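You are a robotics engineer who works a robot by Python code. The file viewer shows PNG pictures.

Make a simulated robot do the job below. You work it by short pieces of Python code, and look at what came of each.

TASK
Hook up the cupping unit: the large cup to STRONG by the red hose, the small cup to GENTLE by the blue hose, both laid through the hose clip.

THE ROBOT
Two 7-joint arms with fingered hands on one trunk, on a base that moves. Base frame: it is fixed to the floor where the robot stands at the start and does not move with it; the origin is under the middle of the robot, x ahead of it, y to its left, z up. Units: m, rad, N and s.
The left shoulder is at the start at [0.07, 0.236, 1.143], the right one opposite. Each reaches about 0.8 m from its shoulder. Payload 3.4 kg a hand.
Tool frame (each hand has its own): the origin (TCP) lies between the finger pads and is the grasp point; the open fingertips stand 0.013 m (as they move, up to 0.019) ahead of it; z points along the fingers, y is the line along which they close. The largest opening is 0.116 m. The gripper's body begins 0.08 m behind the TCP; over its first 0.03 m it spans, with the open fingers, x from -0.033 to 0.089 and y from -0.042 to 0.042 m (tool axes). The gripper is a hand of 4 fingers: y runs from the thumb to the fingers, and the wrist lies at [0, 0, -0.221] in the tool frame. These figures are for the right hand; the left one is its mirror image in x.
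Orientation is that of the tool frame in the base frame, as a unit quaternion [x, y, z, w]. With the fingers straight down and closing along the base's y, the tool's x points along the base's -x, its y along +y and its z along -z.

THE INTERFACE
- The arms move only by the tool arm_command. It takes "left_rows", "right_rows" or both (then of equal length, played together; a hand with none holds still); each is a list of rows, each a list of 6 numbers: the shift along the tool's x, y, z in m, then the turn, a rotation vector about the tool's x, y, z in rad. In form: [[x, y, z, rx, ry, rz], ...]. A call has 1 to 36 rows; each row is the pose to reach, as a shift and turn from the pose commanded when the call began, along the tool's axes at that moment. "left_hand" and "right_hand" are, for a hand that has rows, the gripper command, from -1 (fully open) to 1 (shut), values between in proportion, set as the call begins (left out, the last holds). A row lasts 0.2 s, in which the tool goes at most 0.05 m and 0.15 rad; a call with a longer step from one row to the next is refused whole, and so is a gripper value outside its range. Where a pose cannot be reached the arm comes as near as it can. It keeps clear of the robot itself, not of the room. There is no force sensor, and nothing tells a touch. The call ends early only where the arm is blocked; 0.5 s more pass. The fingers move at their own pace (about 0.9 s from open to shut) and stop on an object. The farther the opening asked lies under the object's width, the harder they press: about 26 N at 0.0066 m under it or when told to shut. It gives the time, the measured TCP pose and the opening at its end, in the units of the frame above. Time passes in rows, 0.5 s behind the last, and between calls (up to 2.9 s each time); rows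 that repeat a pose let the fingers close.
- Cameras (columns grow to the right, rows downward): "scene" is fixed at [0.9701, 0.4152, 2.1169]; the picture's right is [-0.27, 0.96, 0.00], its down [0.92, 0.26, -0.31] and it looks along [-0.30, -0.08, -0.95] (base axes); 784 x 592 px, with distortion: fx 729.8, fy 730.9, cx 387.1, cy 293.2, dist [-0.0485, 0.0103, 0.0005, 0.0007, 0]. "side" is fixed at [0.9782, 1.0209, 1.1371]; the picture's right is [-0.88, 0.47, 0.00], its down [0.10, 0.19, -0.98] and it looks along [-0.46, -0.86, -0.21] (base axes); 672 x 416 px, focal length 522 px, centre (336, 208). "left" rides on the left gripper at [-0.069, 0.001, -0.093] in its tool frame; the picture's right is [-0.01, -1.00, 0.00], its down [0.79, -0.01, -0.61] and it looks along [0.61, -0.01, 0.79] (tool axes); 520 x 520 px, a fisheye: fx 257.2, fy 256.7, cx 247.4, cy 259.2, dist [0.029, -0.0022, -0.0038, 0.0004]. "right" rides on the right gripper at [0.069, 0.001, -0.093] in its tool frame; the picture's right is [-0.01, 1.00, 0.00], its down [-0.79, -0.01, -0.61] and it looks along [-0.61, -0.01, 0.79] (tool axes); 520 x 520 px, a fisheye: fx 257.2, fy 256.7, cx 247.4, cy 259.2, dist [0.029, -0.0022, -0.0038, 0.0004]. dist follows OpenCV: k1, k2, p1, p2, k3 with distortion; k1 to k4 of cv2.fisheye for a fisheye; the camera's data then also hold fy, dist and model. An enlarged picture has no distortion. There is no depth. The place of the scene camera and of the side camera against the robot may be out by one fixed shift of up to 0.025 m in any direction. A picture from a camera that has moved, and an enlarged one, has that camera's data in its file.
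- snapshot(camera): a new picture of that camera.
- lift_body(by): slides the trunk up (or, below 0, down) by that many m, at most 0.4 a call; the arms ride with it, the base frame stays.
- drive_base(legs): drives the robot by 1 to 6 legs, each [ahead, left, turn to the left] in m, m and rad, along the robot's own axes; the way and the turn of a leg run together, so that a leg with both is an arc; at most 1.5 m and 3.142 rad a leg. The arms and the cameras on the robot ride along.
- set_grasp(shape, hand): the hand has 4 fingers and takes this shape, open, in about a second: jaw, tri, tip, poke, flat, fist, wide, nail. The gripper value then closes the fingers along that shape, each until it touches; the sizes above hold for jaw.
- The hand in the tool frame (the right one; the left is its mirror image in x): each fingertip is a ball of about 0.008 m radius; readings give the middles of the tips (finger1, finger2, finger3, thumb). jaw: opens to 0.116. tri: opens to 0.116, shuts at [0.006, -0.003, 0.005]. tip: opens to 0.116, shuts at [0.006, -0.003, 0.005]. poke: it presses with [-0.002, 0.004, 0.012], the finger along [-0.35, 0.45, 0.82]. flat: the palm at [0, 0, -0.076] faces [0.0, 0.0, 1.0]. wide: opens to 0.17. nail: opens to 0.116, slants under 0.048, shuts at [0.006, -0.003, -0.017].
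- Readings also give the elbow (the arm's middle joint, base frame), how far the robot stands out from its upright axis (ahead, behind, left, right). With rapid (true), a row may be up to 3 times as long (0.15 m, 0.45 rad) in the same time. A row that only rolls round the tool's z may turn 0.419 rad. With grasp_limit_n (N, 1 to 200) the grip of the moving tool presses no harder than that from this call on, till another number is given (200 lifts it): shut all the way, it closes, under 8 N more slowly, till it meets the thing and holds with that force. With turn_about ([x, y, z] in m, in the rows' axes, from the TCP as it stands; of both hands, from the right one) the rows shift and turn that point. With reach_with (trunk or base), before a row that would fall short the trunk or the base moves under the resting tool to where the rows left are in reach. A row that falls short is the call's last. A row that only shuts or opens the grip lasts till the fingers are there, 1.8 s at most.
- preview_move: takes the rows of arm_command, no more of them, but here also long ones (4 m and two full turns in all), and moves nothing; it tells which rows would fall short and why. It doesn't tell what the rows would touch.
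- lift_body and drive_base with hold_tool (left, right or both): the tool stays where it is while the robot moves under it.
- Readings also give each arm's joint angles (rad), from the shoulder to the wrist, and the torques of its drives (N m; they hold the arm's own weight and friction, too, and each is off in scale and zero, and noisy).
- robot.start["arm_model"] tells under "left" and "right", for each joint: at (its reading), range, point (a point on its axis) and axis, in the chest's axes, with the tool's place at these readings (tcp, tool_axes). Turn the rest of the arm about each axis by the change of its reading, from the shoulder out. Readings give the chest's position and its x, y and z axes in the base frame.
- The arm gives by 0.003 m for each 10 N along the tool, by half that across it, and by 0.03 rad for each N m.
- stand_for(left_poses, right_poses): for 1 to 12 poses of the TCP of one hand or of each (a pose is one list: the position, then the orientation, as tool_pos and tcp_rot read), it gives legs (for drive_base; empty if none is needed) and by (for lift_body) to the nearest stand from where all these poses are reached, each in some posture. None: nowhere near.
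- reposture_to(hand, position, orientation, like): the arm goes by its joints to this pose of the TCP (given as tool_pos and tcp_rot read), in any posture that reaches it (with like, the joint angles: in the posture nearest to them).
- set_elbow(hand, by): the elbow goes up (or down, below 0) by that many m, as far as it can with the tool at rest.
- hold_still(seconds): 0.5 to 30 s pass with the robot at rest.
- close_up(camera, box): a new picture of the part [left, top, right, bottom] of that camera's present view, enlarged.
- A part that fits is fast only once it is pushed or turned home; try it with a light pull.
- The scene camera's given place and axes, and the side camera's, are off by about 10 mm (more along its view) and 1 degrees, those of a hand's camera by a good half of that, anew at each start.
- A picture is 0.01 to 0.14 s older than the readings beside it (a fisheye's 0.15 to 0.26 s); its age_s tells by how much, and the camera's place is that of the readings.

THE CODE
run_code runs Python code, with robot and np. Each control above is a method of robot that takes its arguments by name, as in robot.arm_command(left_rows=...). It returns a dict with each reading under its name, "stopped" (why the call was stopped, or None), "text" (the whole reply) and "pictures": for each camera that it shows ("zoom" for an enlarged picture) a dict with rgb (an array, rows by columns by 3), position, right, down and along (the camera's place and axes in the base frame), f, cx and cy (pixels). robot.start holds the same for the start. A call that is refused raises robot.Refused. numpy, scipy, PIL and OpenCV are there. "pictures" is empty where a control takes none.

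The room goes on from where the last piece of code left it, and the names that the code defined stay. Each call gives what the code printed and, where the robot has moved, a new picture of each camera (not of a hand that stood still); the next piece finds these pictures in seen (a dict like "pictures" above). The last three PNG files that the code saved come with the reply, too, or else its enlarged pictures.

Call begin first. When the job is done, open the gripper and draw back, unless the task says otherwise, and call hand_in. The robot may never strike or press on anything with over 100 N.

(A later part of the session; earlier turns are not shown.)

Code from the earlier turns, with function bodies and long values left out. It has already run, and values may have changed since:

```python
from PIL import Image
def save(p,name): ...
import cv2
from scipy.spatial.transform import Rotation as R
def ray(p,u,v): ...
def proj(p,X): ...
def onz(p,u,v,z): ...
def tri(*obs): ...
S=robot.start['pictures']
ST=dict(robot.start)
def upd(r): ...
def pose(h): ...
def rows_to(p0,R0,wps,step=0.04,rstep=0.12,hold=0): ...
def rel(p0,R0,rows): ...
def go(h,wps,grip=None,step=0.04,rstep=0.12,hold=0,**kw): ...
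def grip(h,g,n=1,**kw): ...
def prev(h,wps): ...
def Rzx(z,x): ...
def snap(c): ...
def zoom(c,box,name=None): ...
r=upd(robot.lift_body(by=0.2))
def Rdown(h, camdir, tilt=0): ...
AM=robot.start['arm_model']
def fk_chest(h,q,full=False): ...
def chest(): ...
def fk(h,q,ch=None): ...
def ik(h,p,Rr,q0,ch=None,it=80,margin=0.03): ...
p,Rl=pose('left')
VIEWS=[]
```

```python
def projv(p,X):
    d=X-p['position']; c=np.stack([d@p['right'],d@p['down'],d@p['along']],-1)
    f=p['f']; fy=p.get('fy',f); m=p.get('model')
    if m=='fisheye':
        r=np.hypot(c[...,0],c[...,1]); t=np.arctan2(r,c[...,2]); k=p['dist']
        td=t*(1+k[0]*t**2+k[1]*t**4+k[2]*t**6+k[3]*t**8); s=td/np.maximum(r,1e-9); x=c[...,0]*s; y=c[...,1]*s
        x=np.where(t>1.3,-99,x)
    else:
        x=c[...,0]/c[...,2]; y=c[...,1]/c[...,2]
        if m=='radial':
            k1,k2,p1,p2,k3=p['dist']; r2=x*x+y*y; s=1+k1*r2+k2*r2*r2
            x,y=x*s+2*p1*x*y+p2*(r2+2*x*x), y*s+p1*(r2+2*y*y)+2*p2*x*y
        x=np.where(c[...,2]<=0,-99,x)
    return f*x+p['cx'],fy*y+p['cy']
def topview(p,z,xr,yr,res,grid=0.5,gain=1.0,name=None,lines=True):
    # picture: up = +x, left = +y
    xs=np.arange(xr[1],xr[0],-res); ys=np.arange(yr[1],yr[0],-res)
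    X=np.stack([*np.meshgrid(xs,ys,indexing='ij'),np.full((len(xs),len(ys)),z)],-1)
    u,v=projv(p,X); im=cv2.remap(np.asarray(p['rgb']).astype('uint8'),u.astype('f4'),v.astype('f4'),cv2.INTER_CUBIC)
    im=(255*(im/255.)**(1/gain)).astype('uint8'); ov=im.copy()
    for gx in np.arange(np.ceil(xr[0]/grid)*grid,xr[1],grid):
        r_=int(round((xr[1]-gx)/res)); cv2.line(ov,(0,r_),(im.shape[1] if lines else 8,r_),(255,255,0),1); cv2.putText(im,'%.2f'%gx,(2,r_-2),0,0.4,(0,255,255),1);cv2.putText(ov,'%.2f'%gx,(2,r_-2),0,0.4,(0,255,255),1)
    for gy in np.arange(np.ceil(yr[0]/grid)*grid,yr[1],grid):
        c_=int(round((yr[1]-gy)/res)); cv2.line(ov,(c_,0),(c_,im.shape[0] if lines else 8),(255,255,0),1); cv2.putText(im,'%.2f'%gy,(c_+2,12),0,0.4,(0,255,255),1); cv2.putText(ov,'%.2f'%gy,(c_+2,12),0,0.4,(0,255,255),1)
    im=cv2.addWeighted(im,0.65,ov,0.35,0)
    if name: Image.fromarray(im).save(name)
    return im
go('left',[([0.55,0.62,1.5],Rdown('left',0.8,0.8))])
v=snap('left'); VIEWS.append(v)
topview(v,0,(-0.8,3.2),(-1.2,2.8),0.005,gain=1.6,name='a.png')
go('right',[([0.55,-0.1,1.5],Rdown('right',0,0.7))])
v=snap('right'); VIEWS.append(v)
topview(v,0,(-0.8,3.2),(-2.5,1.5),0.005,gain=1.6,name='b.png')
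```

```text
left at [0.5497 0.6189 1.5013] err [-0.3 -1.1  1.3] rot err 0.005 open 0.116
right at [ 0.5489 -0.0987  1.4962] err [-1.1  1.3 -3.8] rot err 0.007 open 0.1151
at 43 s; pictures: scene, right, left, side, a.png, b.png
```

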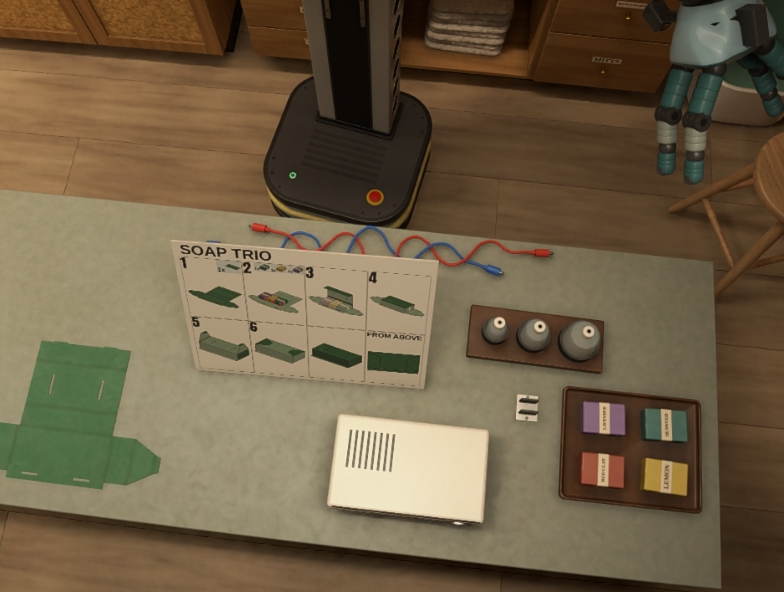

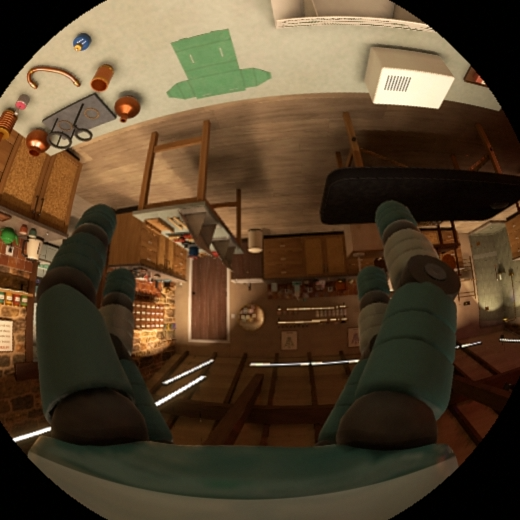

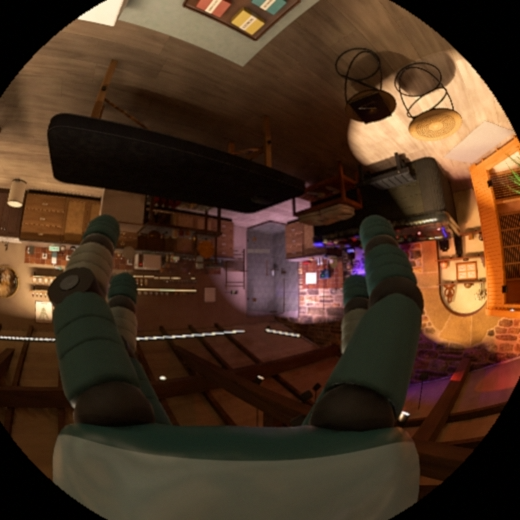

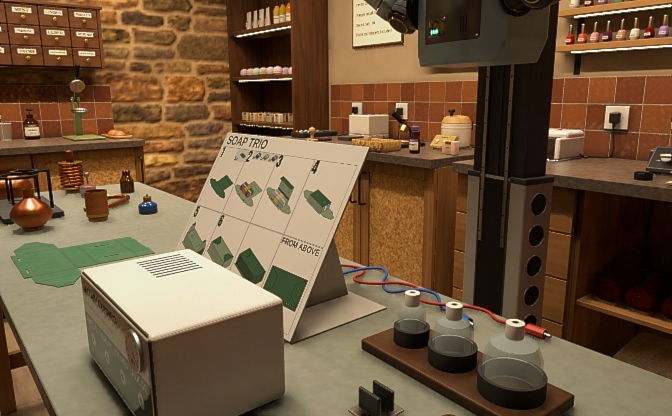

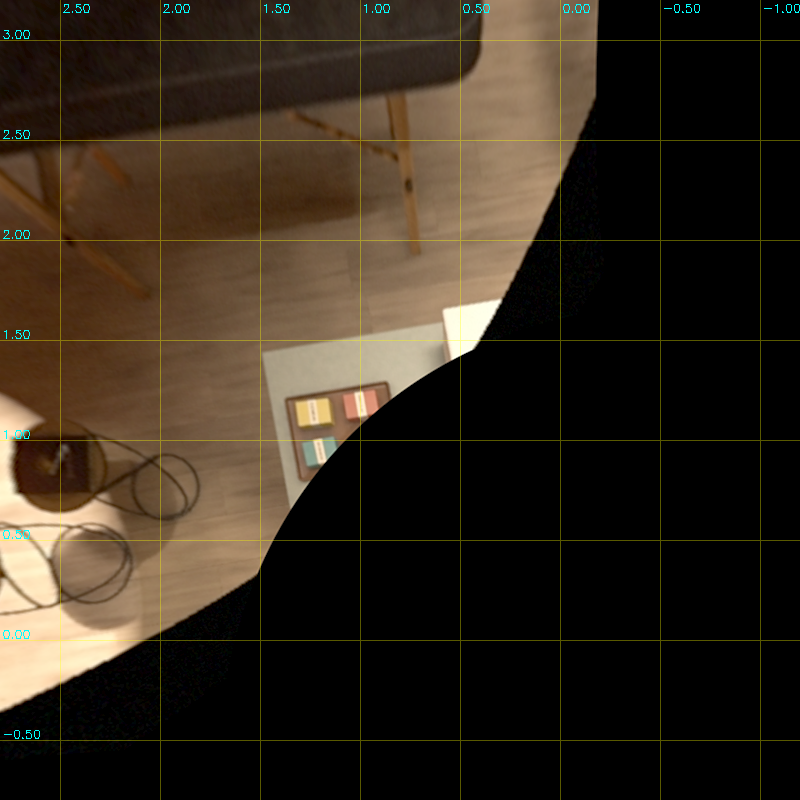

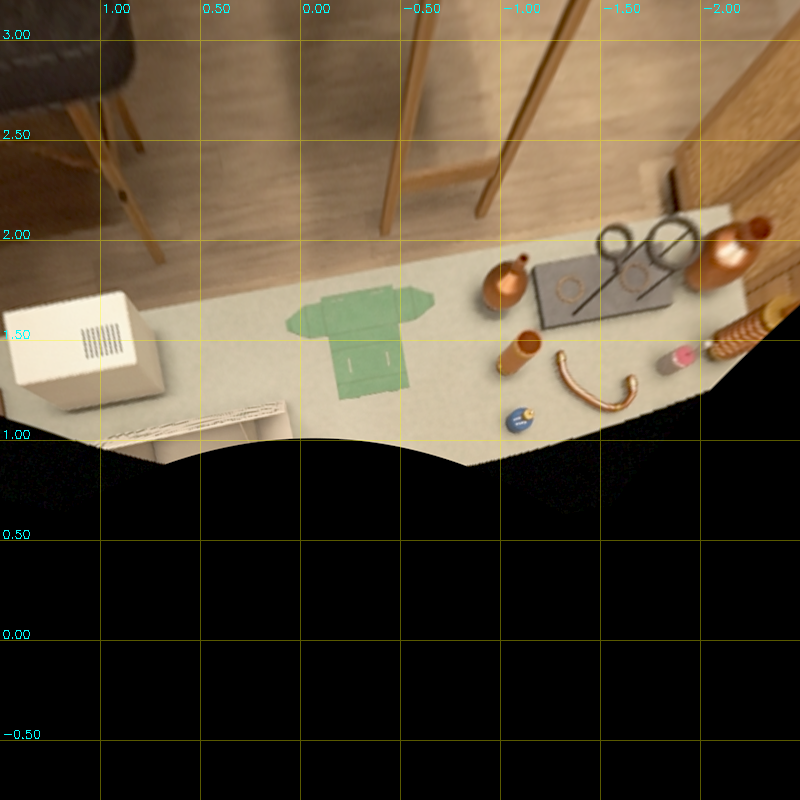

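```python
topview(VIEWS[0],0,(-1.0,2.0),(-0.4,2.6),0.004,grid=0.25,gain=1.4,name='a.png')
topview(VIEWS[1],0,(-1.0,2.0),(-0.4,2.6),0.004,grid=0.25,gain=1.4,name='b.png')
print('corner',tri((VIEWS[0],238,261),(VIEWS[1],358,144)))
print('corner far',tri((VIEWS[2],243,66),(VIEWS[1],235,262)))
print('seat',tri((VIEWS[0],314,281),(VIEWS[1],449,113)))
for uv in [(274,227),(321,212)]: print(onz(VIEWS[0],*uv,0))
for uv in [(371,100),(392,51)]: print(onz(VIEWS[1],*uv,0))
print('couch',tri((VIEWS[2],52,122),(VIEWS[3],330,172)))
print(onz(VIEWS[2],52,122,0.7),onz(VIEWS[2],180,147,0.7),onz(VIEWS[2],303,187,0.7))
print(onz(VIEWS[3],5,122,0.79),onz(VIEWS[3],70,150,0.79),onz(VIEWS[3],80,160,0))
topview(VIEWS[0],0.79,(0.2,1.1),(0.1,1.1),0.00125,grid=0.1,gain=1.2,name='c.png')
```

```text
corner (array([0.3355, 0.849 , 0.8272]), array([0.0047, 0.0047]))
corner far (array([0.8962, 0.9635, 0.8167]), array([0.003, 0.003]))
seat (array([-0.1502,  1.2331,  0.3992]), array([0.0007, 0.0007]))
[0.0653 1.1653 0.    ]
[-0.2015  0.9942  0.    ]
[0.0824 1.1646 0.    ]
[-0.1788  0.99    0.    ]
couch (array([1.8735, 0.4573, 0.6314]), array([0.018, 0.018]))
[1.7965 0.4628 0.7   ] [1.6522 1.1974 0.7   ] [1.4721 2.2265 0.7   ]
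[ 0.9614 -1.1297  0.79  ] [ 1.2698 -0.9411  0.79  ] [ 2.3633 -1.8453  0.    ]
at 43 s; pictures: a.png, b.png, c.png
```

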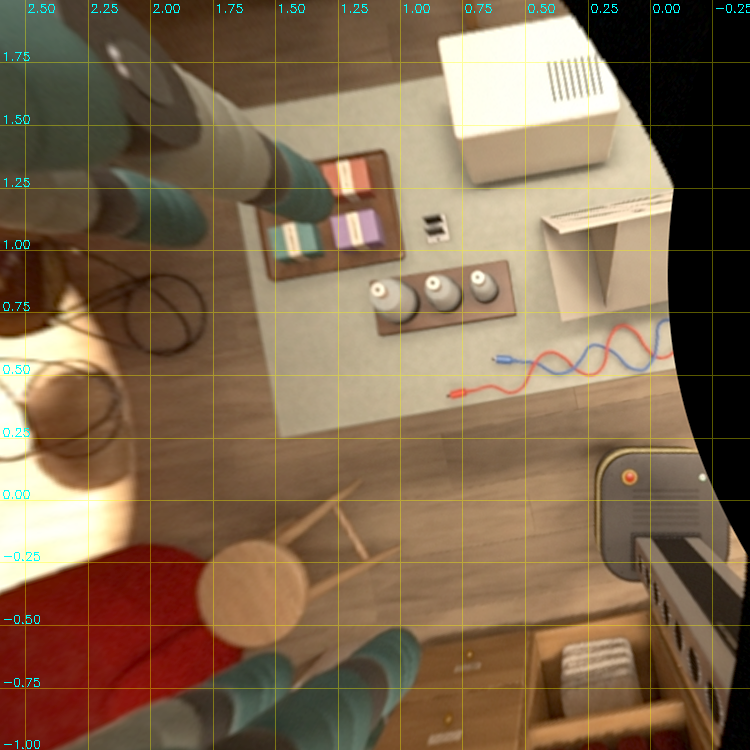

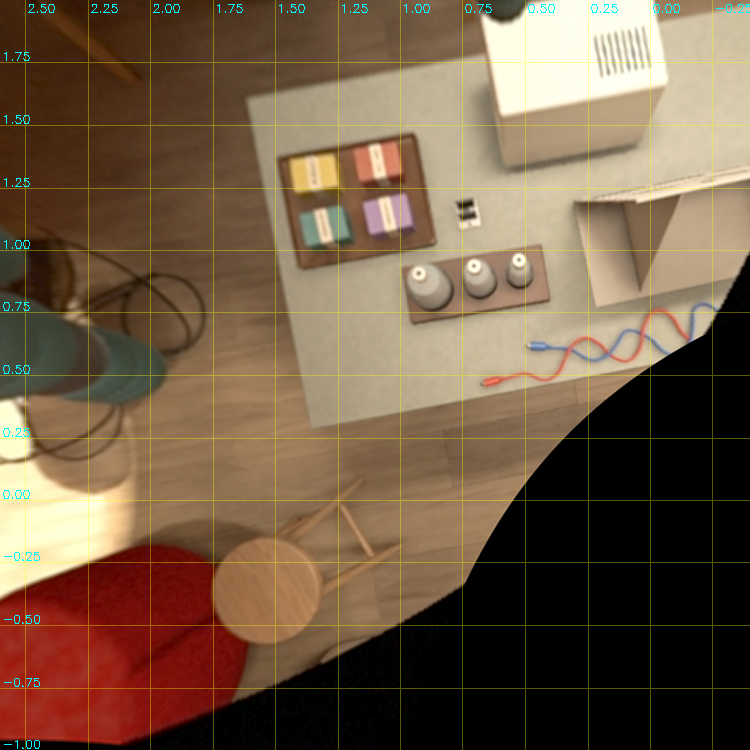

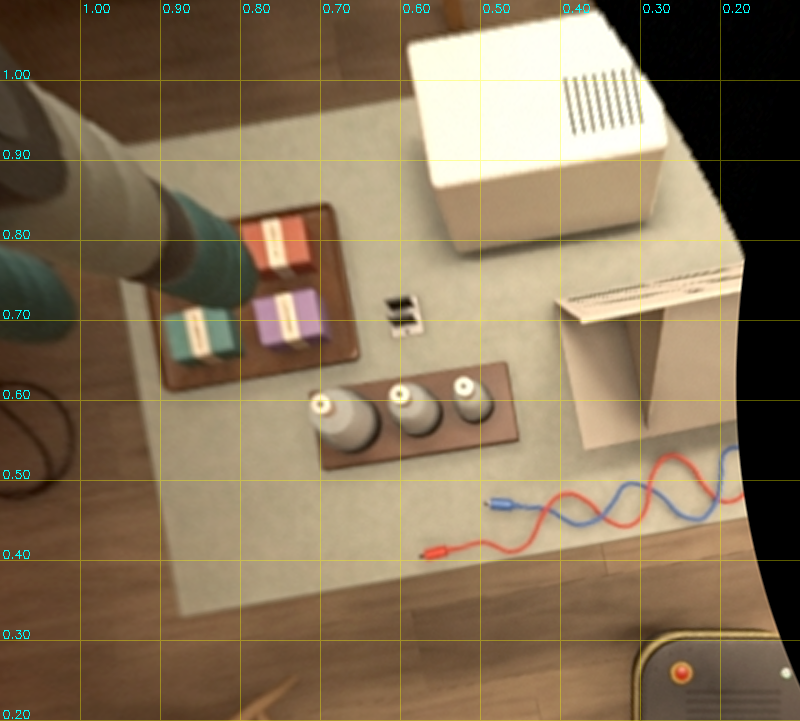

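```python
TH=np.radians(10.5)
U=np.array([np.cos(TH),np.sin(TH),0]); V=np.array([-np.sin(TH),np.cos(TH),0]); Z=np.array([0,0,1.])
def W(u,v,z): return U*u+V*v+Z*z
def T(p): p=np.array(p); return np.array([p@U,p@V,p[2]])
go('right',[([0.40,-0.05,1.35],Rdown('right',TH,0.0))])
go('left',[([0.45,0.55,1.33],Rdown('left',TH,0.0))])
upd(robot.lift_body(by=-0.2))
def zoom_at(c,X,half=45,name=None,p=None):
    p=p or snap(c); u,v=proj(p,X); H,Wd=p['rgb'].shape[:2]
    hw=half*Wd/H if c in('scene','side') else half
    u=np.clip(u,hw,Wd-hw); v=np.clip(v,half,H-half)
    return zoom(c,[round(u-hw),round(v-half),round(u+hw),round(v+half)],name)
def mosaic(ps,z,ur,vr,res,name=None,grid=0.05):
    us=np.arange(ur[1],ur[0],-res); vs=np.arange(vr[1],vr[0],-res)
    uu,vv=np.meshgrid(us,vs,indexing='ij'); X=uu[...,None]*U+vv[...,None]*V+z*Z
    im=np.zeros(uu.shape+(3,),'uint8')
    for p in ps:
        a,b=projv(p,X); H,Wd=p['rgb'].shape[:2]; ok=(a>1)&(a<Wd-2)&(b>1)&(b<H-2)
        w=cv2.remap(np.asarray(p['rgb']).astype('uint8'),a.astype('f4'),b.astype('f4'),cv2.INTER_CUBIC); im[ok]=w[ok]
    raw=im.copy(); ov=im.copy()
    for g in np.arange(np.ceil(ur[0]/grid)*grid,ur[1],grid):
        r_=int(round((ur[1]-g)/res)); cv2.line(ov,(0,r_),(im.shape[1],r_),(255,255,0),1)
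        for i in(im,ov): cv2.putText(i,'%.2f'%g,(2,r_-2),0,0.4,(0,255,255),1)
    for g in np.arange(np.ceil(vr[0]/grid)*grid,vr[1],grid):
        c_=int(round((vr[1]-g)/res)); cv2.line(ov,(c_,0),(c_,im.shape[0]),(255,255,0),1)
        for i in(im,ov): cv2.putText(i,'%.2f'%g,(c_+2,12),0,0.4,(0,255,255),1)
    im=cv2.addWeighted(im,0.75,ov,0.25,0)
    if name: Image.fromarray(im).save(name)
    return raw
print(pose('right'),pose('left'))
```

```text
right at [ 0.4006 -0.0503  1.3537] err [ 0.6 -0.3  3.7] rot err 0.011 open 0.1151
left at [0.451  0.5494 1.3306] err [ 1.  -0.6  0.6] rot err 0.003 open 0.116
(array([ 0.4014, -0.0508,  1.1538]), Rotation.from_matrix(array([[-0.983 , -0.1832,  0.0081],
                            [-0.1832,  0.9831, -0.0013],
                            [-0.0078, -0.0027, -1.    ]]))) (array([0.4488, 0.5488, 1.1312]), Rotation.from_matrix(array([[ 0.9834,  0.1812,  0.002 ],
                            [ 0.1812, -0.9834,  0.0002],
                            [ 0.002 ,  0.0002, -1.    ]])))
at 50 s; pictures: scene, right, left, side
```

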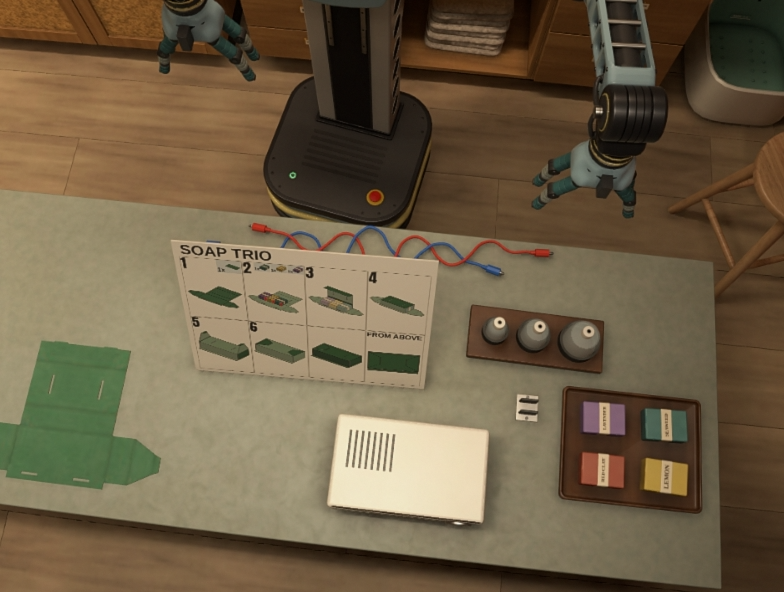

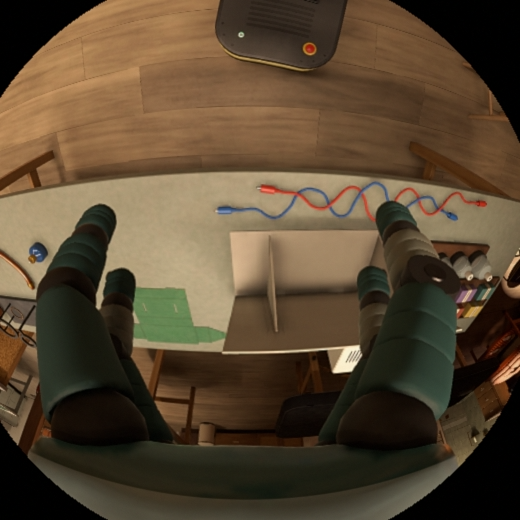

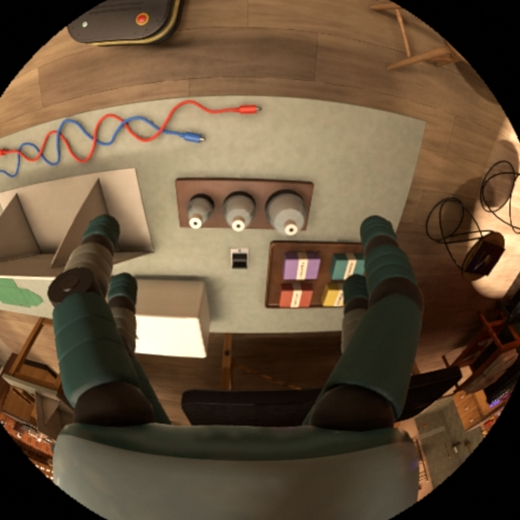

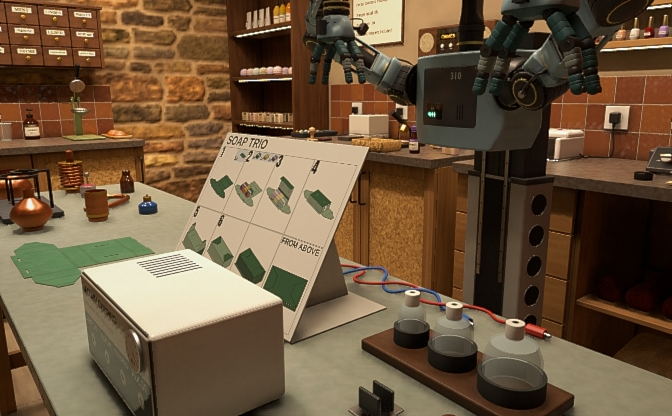

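```python
from scipy import ndimage as ndi
def shot(h):
    r=robot.snapshot(camera=h); p=r['pictures'][h]
    if h+'_tool_pos' in r: upd(r)
    p['tool']=pose(h) if h in('left','right') else None
    return p
r=robot.snapshot(camera='left'); print(r.keys(), r['text'])
def holes(p):
    g=np.asarray(p['rgb']).astype(float).mean(2); out=[]
    thr=0.72*np.percentile(g,99.8)
    br=g>thr; fill=ndi.binary_fill_holes(br); lab,n=ndi.label(fill&~br)
    for i in range(1,n+1):
        m=lab==i
        if m.sum()<12: continue
        ring=ndi.binary_dilation(m,iterations=3)&~ndi.binary_dilation(m,iterations=1)
        if g[m].min()>0.5*np.median(g[ring]): continue
        hi=np.median(g[ring]); lo=g[m].min(); mm=ndi.binary_dilation(m,iterations=1)
        w=np.clip((0.85*hi-g)/(0.85*hi-lo),0,0.6)*mm; cy,cx=ndi.center_of_mass(w); out.append((cx,cy,m.sum()))
    return out
CUP={'L':np.array([0.56,0.665,0.89]),'M':np.array([0.573,0.58,0.883]),'S':np.array([0.585,0.505,0.875])}
z=zoom_at('left',CUP['M'],65,'a.png'); print(holes(z),{k:v for k,v in z.items() if k!='rgb'})
z=zoom_at('left',[0.705,0.597,0.80],25,'b.png')
z=zoom_at('left',[0.41,0.555,0.80],25,'c.png')
```

```text
dict_keys(['stopped', 'text', 'taken', 'pictures']) taken
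[(np.float64(46.8668043958732), np.float64(259.6181481787034), np.int64(200)), (np.float64(211.4453149864599), np.float64(271.4778624094757), np.int64(214)), (np.float64(411.9127746844473), np.float64(285.4414171636912), np.int64(237)), (np.float64(453.5088104452447), np.float64(429.71817332084885), np.int64(256)), (np.float64(449.44136785968783), np.float64(458.9811246792119), np.int64(69))] {'position': array([0.3815, 0.5362, 1.2242]), 'right': array([-0.1905,  0.9817,  0.0022]), 'down': array([0.7805, 0.1502, 0.6068]), 'along': array([ 0.5954,  0.1173, -0.7949]), 'f': 962.0, 'cx': 244.9, 'cy': 395.8, 'age_s': 0.222}
at 50 s; pictures: a.png, b.png, c.png
```

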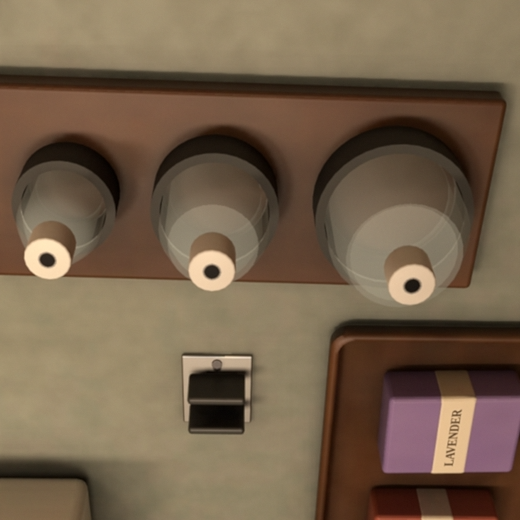

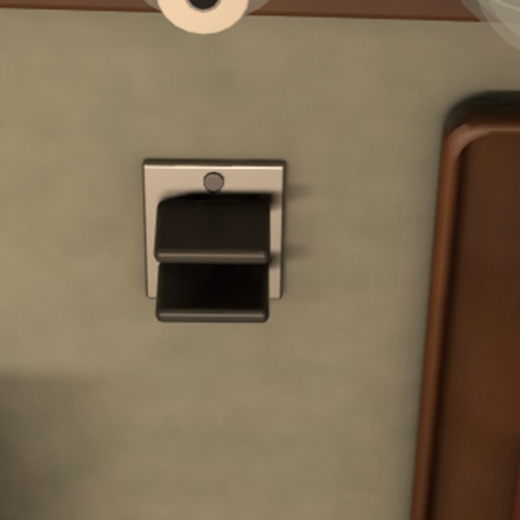

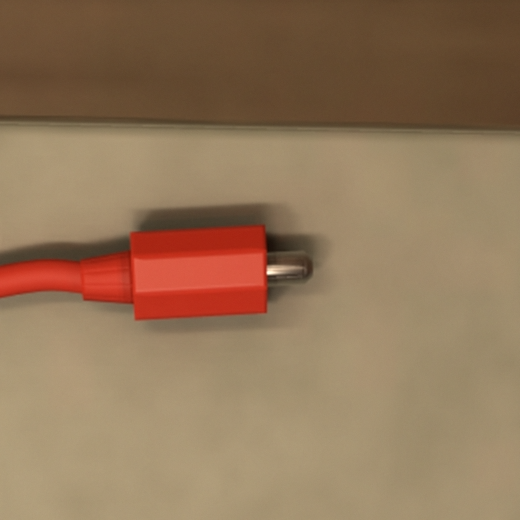

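```python
OBS=[]
def observe(h,LM,half=16):
    p=snap(h); tl=pose(h); n=0
    for k,X in LM.items():
        u,v=proj(p,X)
        if not(20<u<500 and 20<v<420): continue
        dist=np.linalg.norm(X-p['position']); hf=int(max(22,257*0.03/dist))
        z=zoom_at(h,X,hf,p=p); hs=holes(z)
        if not hs: continue
        pu=proj(z,X); b=min(hs,key=lambda a:np.hypot(a[0]-pu[0],a[1]-pu[1]))
        if np.hypot(b[0]-pu[0],b[1]-pu[1])/z['f']*dist>0.025: continue
        dia=2*np.sqrt(b[2]/np.pi)/z['f']*dist
        if not 0.004<dia<0.011: continue
        o,d=ray(z,b[0],b[1]); OBS.append(dict(h=h,k=k,o=o,d=d,tool=tl,base=ST['robot x, y, heading'])); n+=1
    return n
print(observe('left',CUP))
for (pp,yaw,tl) in [([0.45,0.55,1.02],TH,0),([0.48,0.62,1.02],TH-0.9,0),([0.52,0.66,1.05],TH-1.57,0.0),([0.47,0.64,1.0],TH-0.5,0.3),([0.50,0.52,1.0],TH+0.7,0.1),([0.52,0.58,1.0],TH,0.0),([0.50,0.58,1.1],TH,0.5)]:
    go('left',[(pp,Rdown('left',yaw,tl))],hold=2)
    print(observe('left',CUP))
```

```text
2
left at [0.4509 0.5472 1.0184] err [ 0.9 -2.8 -1.6] rot err 0.001 open 0.116
2
left at [0.4823 0.6246 1.0197] err [ 2.3  4.6 -0.3] rot err 0.003 open 0.116
2
left at [0.4896 0.6298 1.0264] err [-30.4 -30.2 -23.6] rot err 0.564 open 0.116
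2
left at [0.4683 0.6392 1.0003] err [-1.7 -0.8  0.3] rot err 0.003 open 0.116
3
left at [0.4984 0.5204 0.9988] err [-1.6  0.4 -1.2] rot err 0.007 open 0.116
3
left at [0.518  0.5791 1.0007] err [-2.  -0.9  0.7] rot err 0.006 open 0.116
2
left at [0.5044 0.5779 1.0986] err [ 4.4 -2.1 -1.4] rot err 0.009 open 0.116
2
at 64 s; pictures: scene, left, side, 090_zoom.png, 091_zoom.png, 092_zoom.png
```

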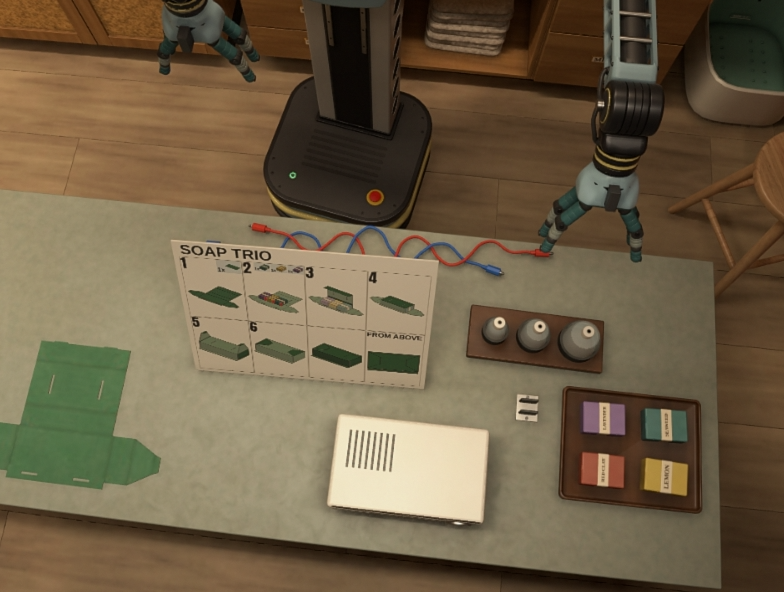

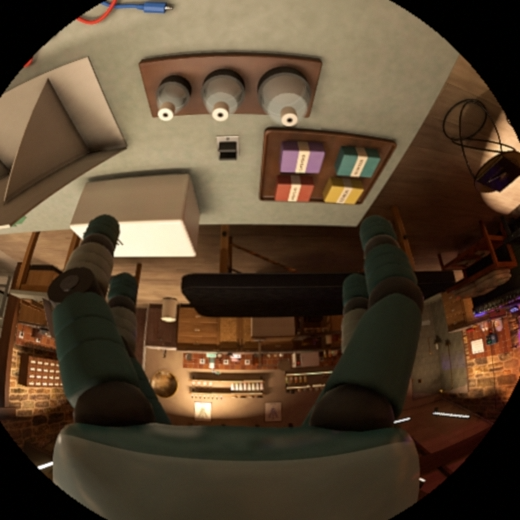

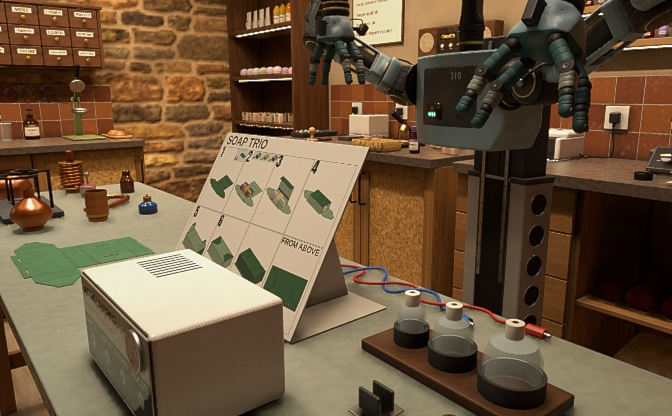

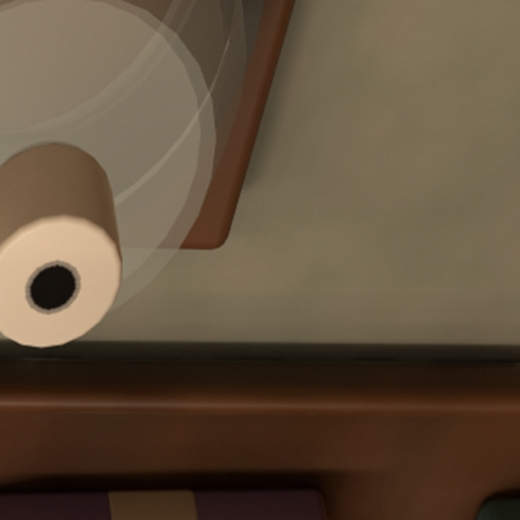

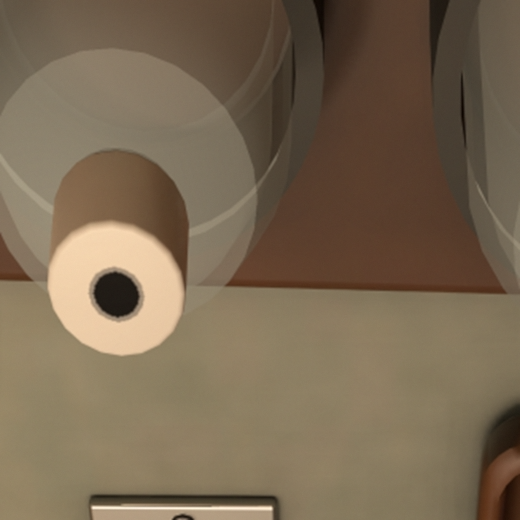

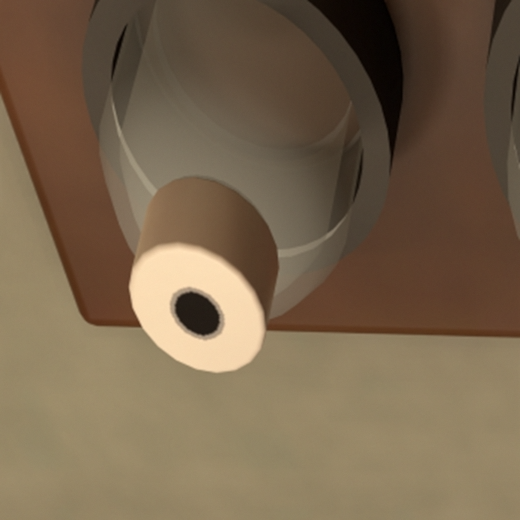

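```python
from scipy.optimize import least_squares
CAL={'left':np.zeros(6),'right':np.zeros(6)}
def corr_ray(o,d,tool,c):
    Rt=tool[1]; return o+Rt.apply(c[:3]), Rt.apply(R.from_rotvec(c[3:]).apply(Rt.inv().apply(d)))
def solve(OBS,LM,hands=('left',),verbose=True):
    keys=sorted({o['k'] for o in OBS})
    def unpack(x):
        cal=dict(CAL); 
        for i,h in enumerate(hands): cal[h]=x[6*i:6*i+6]
        return cal,{k:x[6*len(hands)+3*i:6*len(hands)+3*i+3] for i,k in enumerate(keys)}
    def res(x):
        cal,L=unpack(x); r=[]
        for ob in OBS:
            o,d=corr_ray(ob['o'],ob['d'],ob['tool'],cal[ob['h']]); r+=list(np.cross(L[ob['k']]-o,d)/0.0007)
        for h in hands: r+=list(cal[h][:3]/0.005)+list(cal[h][3:]/0.01)
        return np.array(r)
    x0=np.r_[np.concatenate([CAL[h] for h in hands]),np.concatenate([LM[k] for k in keys])]
    s=least_squares(res,x0,loss='soft_l1'); cal,L=unpack(s.x)
    cov=np.linalg.inv(s.jac.T@s.jac); sd=np.sqrt(np.diag(cov))
    if verbose:
        rr=np.linalg.norm(s.fun[:3*len(OBS)].reshape(-1,3),axis=1)*0.7
        print('res mm',np.round(rr,1)); print(cal); print(L); print('sd',sd)
    return cal,L
cal,L=solve(OBS,CUP)
for k in L: print(k,T(L[k]))
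print(ST['robot x, y, heading'],ST['chest position'])
```

```text
res mm [0.6 0.5 1.6 1.7 1.8 1.8 0.5 0.7 0.6 1.8 1.8 0.5 0.6 0.5 0.7 0.8 0.6 0.6]
{'left': array([-0.007 , -0.0038, -0.0031,  0.002 ,  0.0032,  0.0069]), 'right': array([0., 0., 0., 0., 0., 0.])}
{'L': array([0.565 , 0.6458, 0.8835]), 'M': array([0.5762, 0.5633, 0.8764]), 'S': array([0.5863, 0.4949, 0.871 ])}
sd [0.0021 0.0016 0.0016 0.0045 0.0044 0.0039 0.001  0.0009 0.0026 0.0007 0.0007 0.0029 0.0008 0.001  0.0029]
L [0.6732 0.532  0.8835]
M [0.6692 0.4488 0.8764]
S [0.6666 0.3797 0.871 ]
[0.002, -0.0016, -0.004] [0.0029, 0.0021, 1.1445]
at 64 s; pictures: none, as the robot has not moved
```

```python
CAL['left']=cal['left']; CUP=L
def fix(p,h):
    q=dict(p); Rt=pose(h)[1]; c=CAL[h]; Rc=Rt*R.from_rotvec(c[3:])*Rt.inv()
    q['position']=np.array(p['position'])+Rt.apply(c[:3])
    for k in('right','down','along'): q[k]=Rc.apply(p[k])
    q['tool']=pose(h); q['raw']=p
    return q
def hs(h): return fix(snap(h),h)
def hz(h,X,size,name=None,p=None):
    p=p or hs(h); dist=np.linalg.norm(np.array(X)-p['position']); half=int(np.clip(257*size/2/dist,12,255))
    return fix(zoom_at(h,X,half,name,p=p),h)
def go(h,wps,grip=None,step=0.04,rstep=0.12,hold=0,quiet=False,**kw):
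    p0,R0=pose(h); rows=rows_to(p0,R0,wps,step,rstep,hold); ok=True
    while rows:
        ch,rows=rows[:36],rows[36:]
        a={h+'_rows':rel(p0,R0,ch)}
        if grip is not None: a[h+'_hand']=float(grip)
        r=upd(robot.arm_command(**a,**kw))
        p,Rr=pose(h)
        if r.get('stopped') or np.linalg.norm(p-ch[-1][0])>0.015 or (Rr.inv()*ch[-1][1]).magnitude()>0.06:
            print('SHORT:',[l for l in r['text'].split('\n') if ':' not in l or 'short' in l or 'row' in l]); ok=False; break
        p0,R0=ch[-1]
    p,Rr=pose(h)
    if not quiet or not ok: print(h,'at T',T(p),'err',np.round((T(p)-T(wps[-1][0]))*1000,1),'rot err',np.round((wps[-1][1].inv()*Rr).magnitude(),3),'open',ST[h+'_opening'],'q',ST[h+'_joint angles'])
    return ok
go('left',[(W(0.50,0.45,1.02),Rdown('left',TH,0))],hold=2)
A1=hz('left',W(0.505,0.47,0.795),0.08,'a.png'); A1c=hz('left',W(0.80,0.465,0.79),0.08); A1w=hz('left',W(0.53,0.35,0.795),0.3)
go('left',[(W(0.47,0.33,1.10),Rdown('left',TH,0))],hold=2)
A2=hz('left',W(0.505,0.47,0.795),0.08,'b.png');A2c=hz('left',W(0.80,0.465,0.79),0.08)
ps=[hs('left')]+[hz('left',W(0.54,v,0.79),0.2) for v in(0.0,0.15,0.45,0.3)]
pr=[hs('right')]+[hz('right',W(0.54,v,0.79),0.2) for v in(0.1,-0.15,-0.02)]
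im1=mosaic(ps,0.795,(0.46,0.62),(-0.25,0.55),0.0008,'m1.png'); im2=mosaic(pr,0.795,(0.46,0.62),(-0.25,0.55),0.0008,'m2.png')
Image.fromarray(np.r_[np.array(Image.open('m1.png')),np.array(Image.open('m2.png'))]).save('c.png')
Image.fromarray(np.c_[np.array(A1['rgb']).transpose(2,0,1),np.array(A2['rgb']).transpose(2,0,1)].transpose(1,2,0)).save('a.png')
Image.fromarray(np.hstack([A1c['rgb'],A2c['rgb']])).save('b.png')
```

```text
left at T [0.4959 0.4508 1.0212] err [-4.1  0.8  1.2] rot err 0.009 open 0.116 q [-0.058, 2.138, -0.18, 1.534, -0.981, 1.375, 1.627]
left at T [0.4714 0.3291 1.0997] err [ 1.4 -0.9 -0.3] rot err 0.005 open 0.116 q [0.003, 2.344, 0.019, 1.754, -0.803, 1.461, 1.904]
at 67 s; pictures: scene, left, side, c.png, a.png, b.png
```

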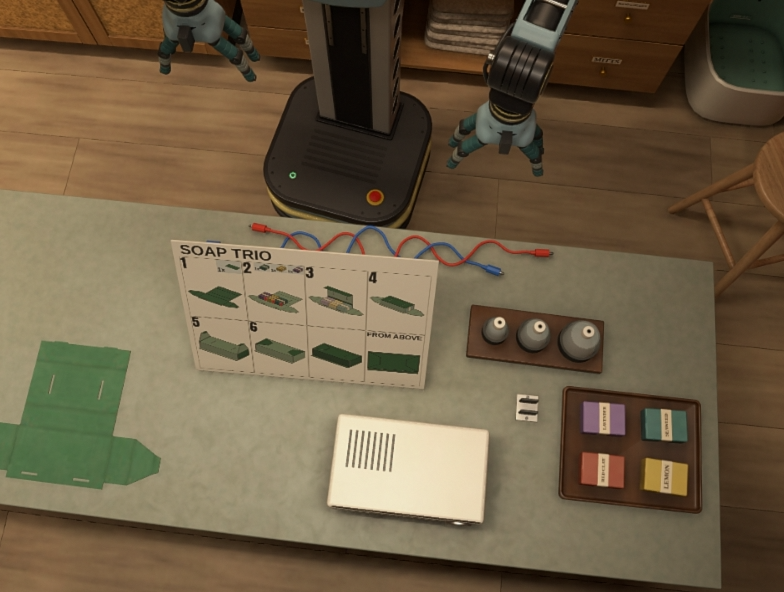

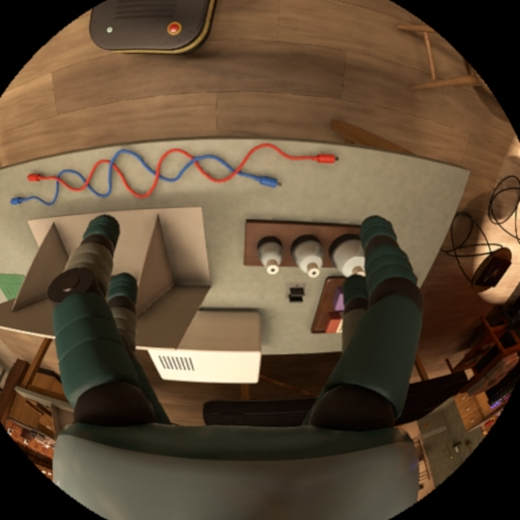

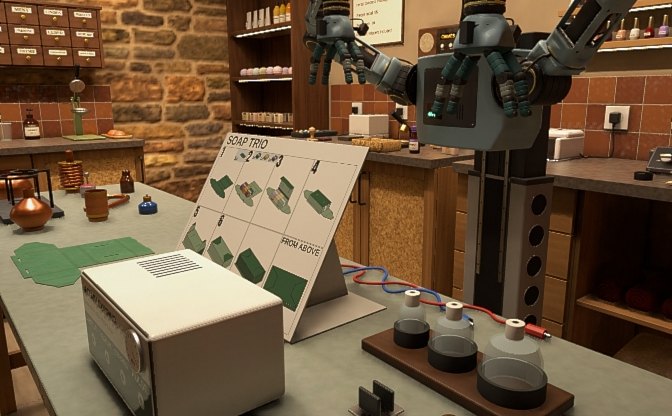

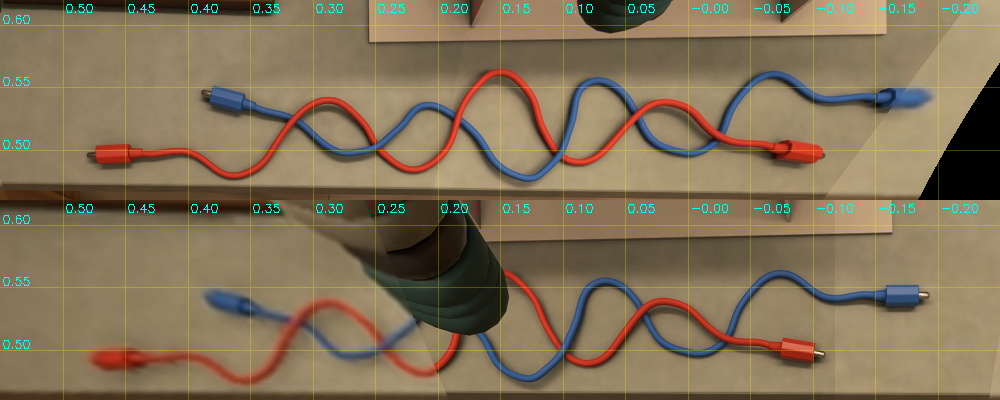

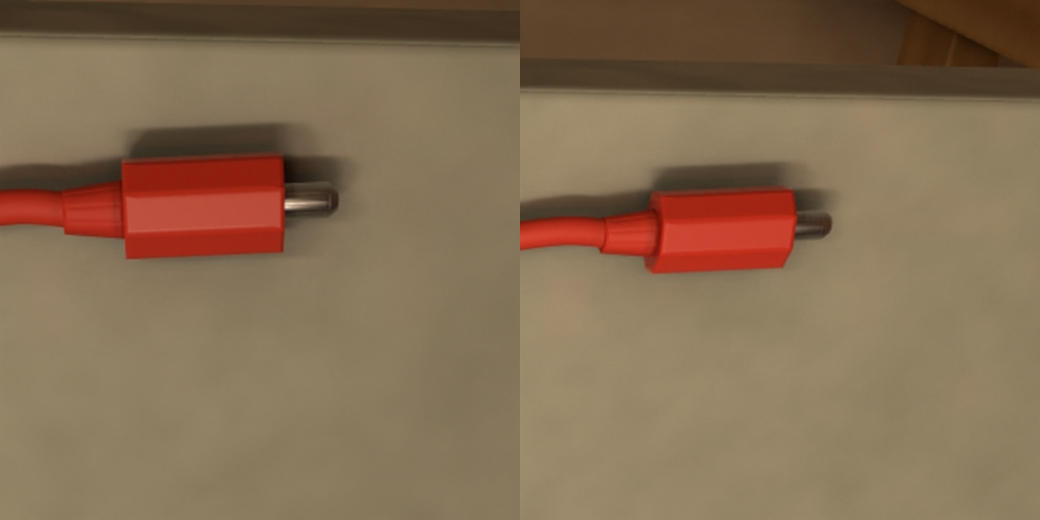

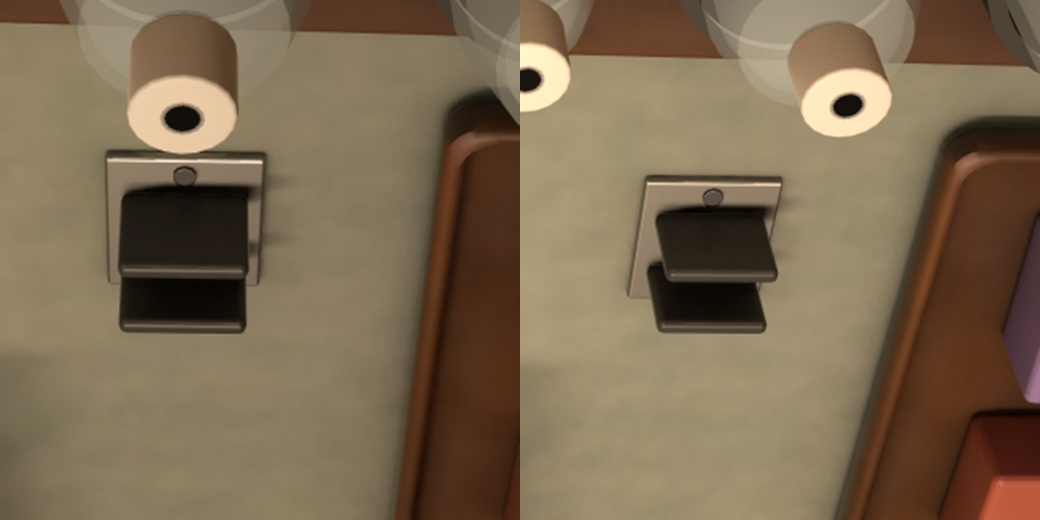

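```python
def tt(n,*o):
    X,e=tri(*o); print(n,T(X),e*1000); return X
a=tt('barb tip',(A1,338,202),(A2,832-520,225))
b=tt('front top',(A1,284,184),(A2,797-520,211))
b2=tt('front top2',(A1,284,224),(A2,795-520,243))
c=tt('rear top',(A1,125,194),(A2,663-520,218))
d=tt('relief end',(A1,64,212),(A2,603-520,235))
tt('screw',(A1c,184,176),(A2c,713-520,197))
tt('plate c1',(A1c,107,154),(A2c,646-520,178)); tt('plate c2',(A1c,265,154),(A2c,782-520,179)); tt('plate c3',(A1c,109,282),(A2c,629-520,295))
tt('wall1 l',(A1c,121,272),(A2c,669-520,277)); tt('wall1 r',(A1c,247,273),(A2c,776-520,277))
tt('wall2 l',(A1c,121,326),(A2c,657-520,328)); tt('wall2 r',(A1c,245,327),(A2c,766-520,328))
print('width',np.linalg.norm(onz(A1,200,156,a[2])-onz(A1,204,256,a[2])),'barb',np.linalg.norm(onz(A1,310,188,a[2])-onz(A1,311,217,a[2])),'hose',np.linalg.norm(onz(A1,30,190,a[2])-onz(A1,30,224,a[2])))
from scipy.interpolate import splprep,splev
def plen(P):
    tck,_=splprep(np.array(P,float).T,s=0); Q=np.array(splev(np.linspace(0,1,500),tck)).T; return np.linalg.norm(np.diff(Q,axis=0),axis=1).sum()*0.0008
red=[(130,154),(165,152),(195,155),(215,169),(235,176),(258,167),(280,135),(300,112),(327,100),(355,112),(375,145),(395,164),(414,170),(440,155),(457,115),(475,83),(500,72),(527,88),(542,125),(558,152),(580,163),(608,148),(635,116),(663,102),(693,112),(718,134),(745,143),(783,148)]
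blue=[(244,102),(275,112),(300,125),(325,146),(348,153),(378,145),(403,120),(427,105),(455,115),(478,138),(500,166),(528,179),(553,163),(568,135),(577,98),(597,81),(620,92),(640,122),(660,146),(688,154),(715,143),(733,110),(752,83),(775,74),(800,85),(830,98),(886,96)]
print(plen(red),plen(blue))
```

```text
barb tip [0.4971 0.4844 0.7866] [1.1299 1.1299]
front top [0.4932 0.475  0.7917] [1.1198 1.1198]
front top2 [0.4987 0.4752 0.7939] [1.0624 1.0624]
rear top [0.4951 0.4493 0.7904] [1.0241 1.0241]
relief end [0.4992 0.4391 0.7862] [1.2871 1.2871]
screw [0.7847 0.4458 0.7792] [0.9155 0.9155]
plate c1 [0.7805 0.4262 0.7757] [0.8753 0.8753]
plate c2 [0.7815 0.4663 0.7746] [1.0547 1.0547]
plate c3 [0.827  0.4255 0.778 ] [0.792 0.792]
wall1 l [0.7939 0.4306 0.8026] [0.9257 0.9257]
wall1 r [0.7952 0.4617 0.8014] [0.791 0.791]
wall2 l [0.8172 0.43   0.8005] [0.916 0.916]
wall2 r [0.8156 0.4615 0.8019] [0.9373 0.9373]
width 0.015454667109236922 barb 0.004480419354028827 hose 0.005252475381719453
0.690203112580747 0.6712860488911282
at 67 s; pictures: none, as the robot has not moved
```

```python
def m2w(px,py,z=0.795): return W(0.62-py*0.0008,0.55-px*0.0008,z)
def relift(P,cam,z): 
    o=cam['position']; return [o+(m2w(*q)-o)*(z-o[2])/(0.795-o[2]) for q in P]
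def plen3(P):
    tck,_=splprep(np.array(P,float).T,s=0); Q=np.array(splev(np.linspace(0,1,500),tck)).T; return np.linalg.norm(np.diff(Q,axis=0),axis=1).sum()
for z in(0.776,0.78,0.784): print(z,plen3(relift(red,ps[0],z)),plen3(relift(blue,ps[0],z)))
# fixed cameras: correct by known points
zs=zoom('side',[70,270,170,416]); zs2=zoom('side',[330,260,590,416]); zc=zoom('scene',[440,280,640,440]); zu=zoom('scene',[315,400,505,540],'a.png'); zs3=zoom('side',[60,240,300,416],'b.png')
print(holes(zc))
for k,a,b in[('S',(241,156),(213,96)),('M',(389,171),(321,127)),('L',(571,188),(479,173))]:
    X,e=tri((zc,*a),(zs2,*b)); print(k,T(X),T(CUP[k]),e)
c1,_=tri((S['scene'],484,523),(S['side'],149,337)); c2,_=tri((S['scene'],329,505),(S['side'],82,270)); print(T(c1),T(c2))
n=np.cross(c2-c1,Z); n/=np.linalg.norm(n)
for k,uv in [('GENTLE',(261,197)),('MEDIUM',(299,248)),('STRONG',(344,304)),('PULSE',(395,373))]:
    o,d=ray(zs,*uv); X=o+d*((c1-o)@n)/(d@n); print(k,T(X))
```

```text
0.776 0.7229800646955575 0.7031646514050661
0.78 0.7160796537240179 0.6964533666652899
0.784 0.709179242752479 0.6897420819255137
[(np.float64(240.69581139288385), np.float64(155.30276194068614), np.int64(184)), (np.float64(389.6691043035103), np.float64(170.258917637002), np.int64(196)), (np.float64(570.6634329208554), np.float64(188.29256594998844), np.int64(213)), (np.float64(628.7739746308819), np.float64(471.85843965488516), np.int64(76)), (np.float64(629.0331495570906), np.float64(483.0490680200931), np.int64(71)), (np.float64(628.9636813191128), np.float64(508.0116716981513), np.int64(282)), (np.float64(340.4838158140972), np.float64(508.0550840747977), np.int64(126)), (np.float64(629.88625331394), np.float64(535.2072054254736), np.int64(61)), (np.float64(630.1267480244378), np.float64(548.2258687731171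), np.int64(52))]
S [0.6734 0.3919 0.8894] [0.6666 0.3797 0.871 ] [0.0049 0.0049]
M [0.6756 0.4608 0.896 ] [0.6692 0.4488 0.8764] [0.0045 0.0045]
L [0.678  0.5438 0.9039] [0.6732 0.532  0.8835] [0.0046 0.0046]
[1.0091 0.3813 0.9241] [1.0068 0.1359 0.9208]
GENTLE [1.0068 0.1409 0.8274]
MEDIUM [1.0074 0.2046 0.829 ]
STRONG [1.008  0.2695 0.8329]
PULSE [1.0086 0.3308 0.8341]
at 67 s; pictures: a.png, b.png
```

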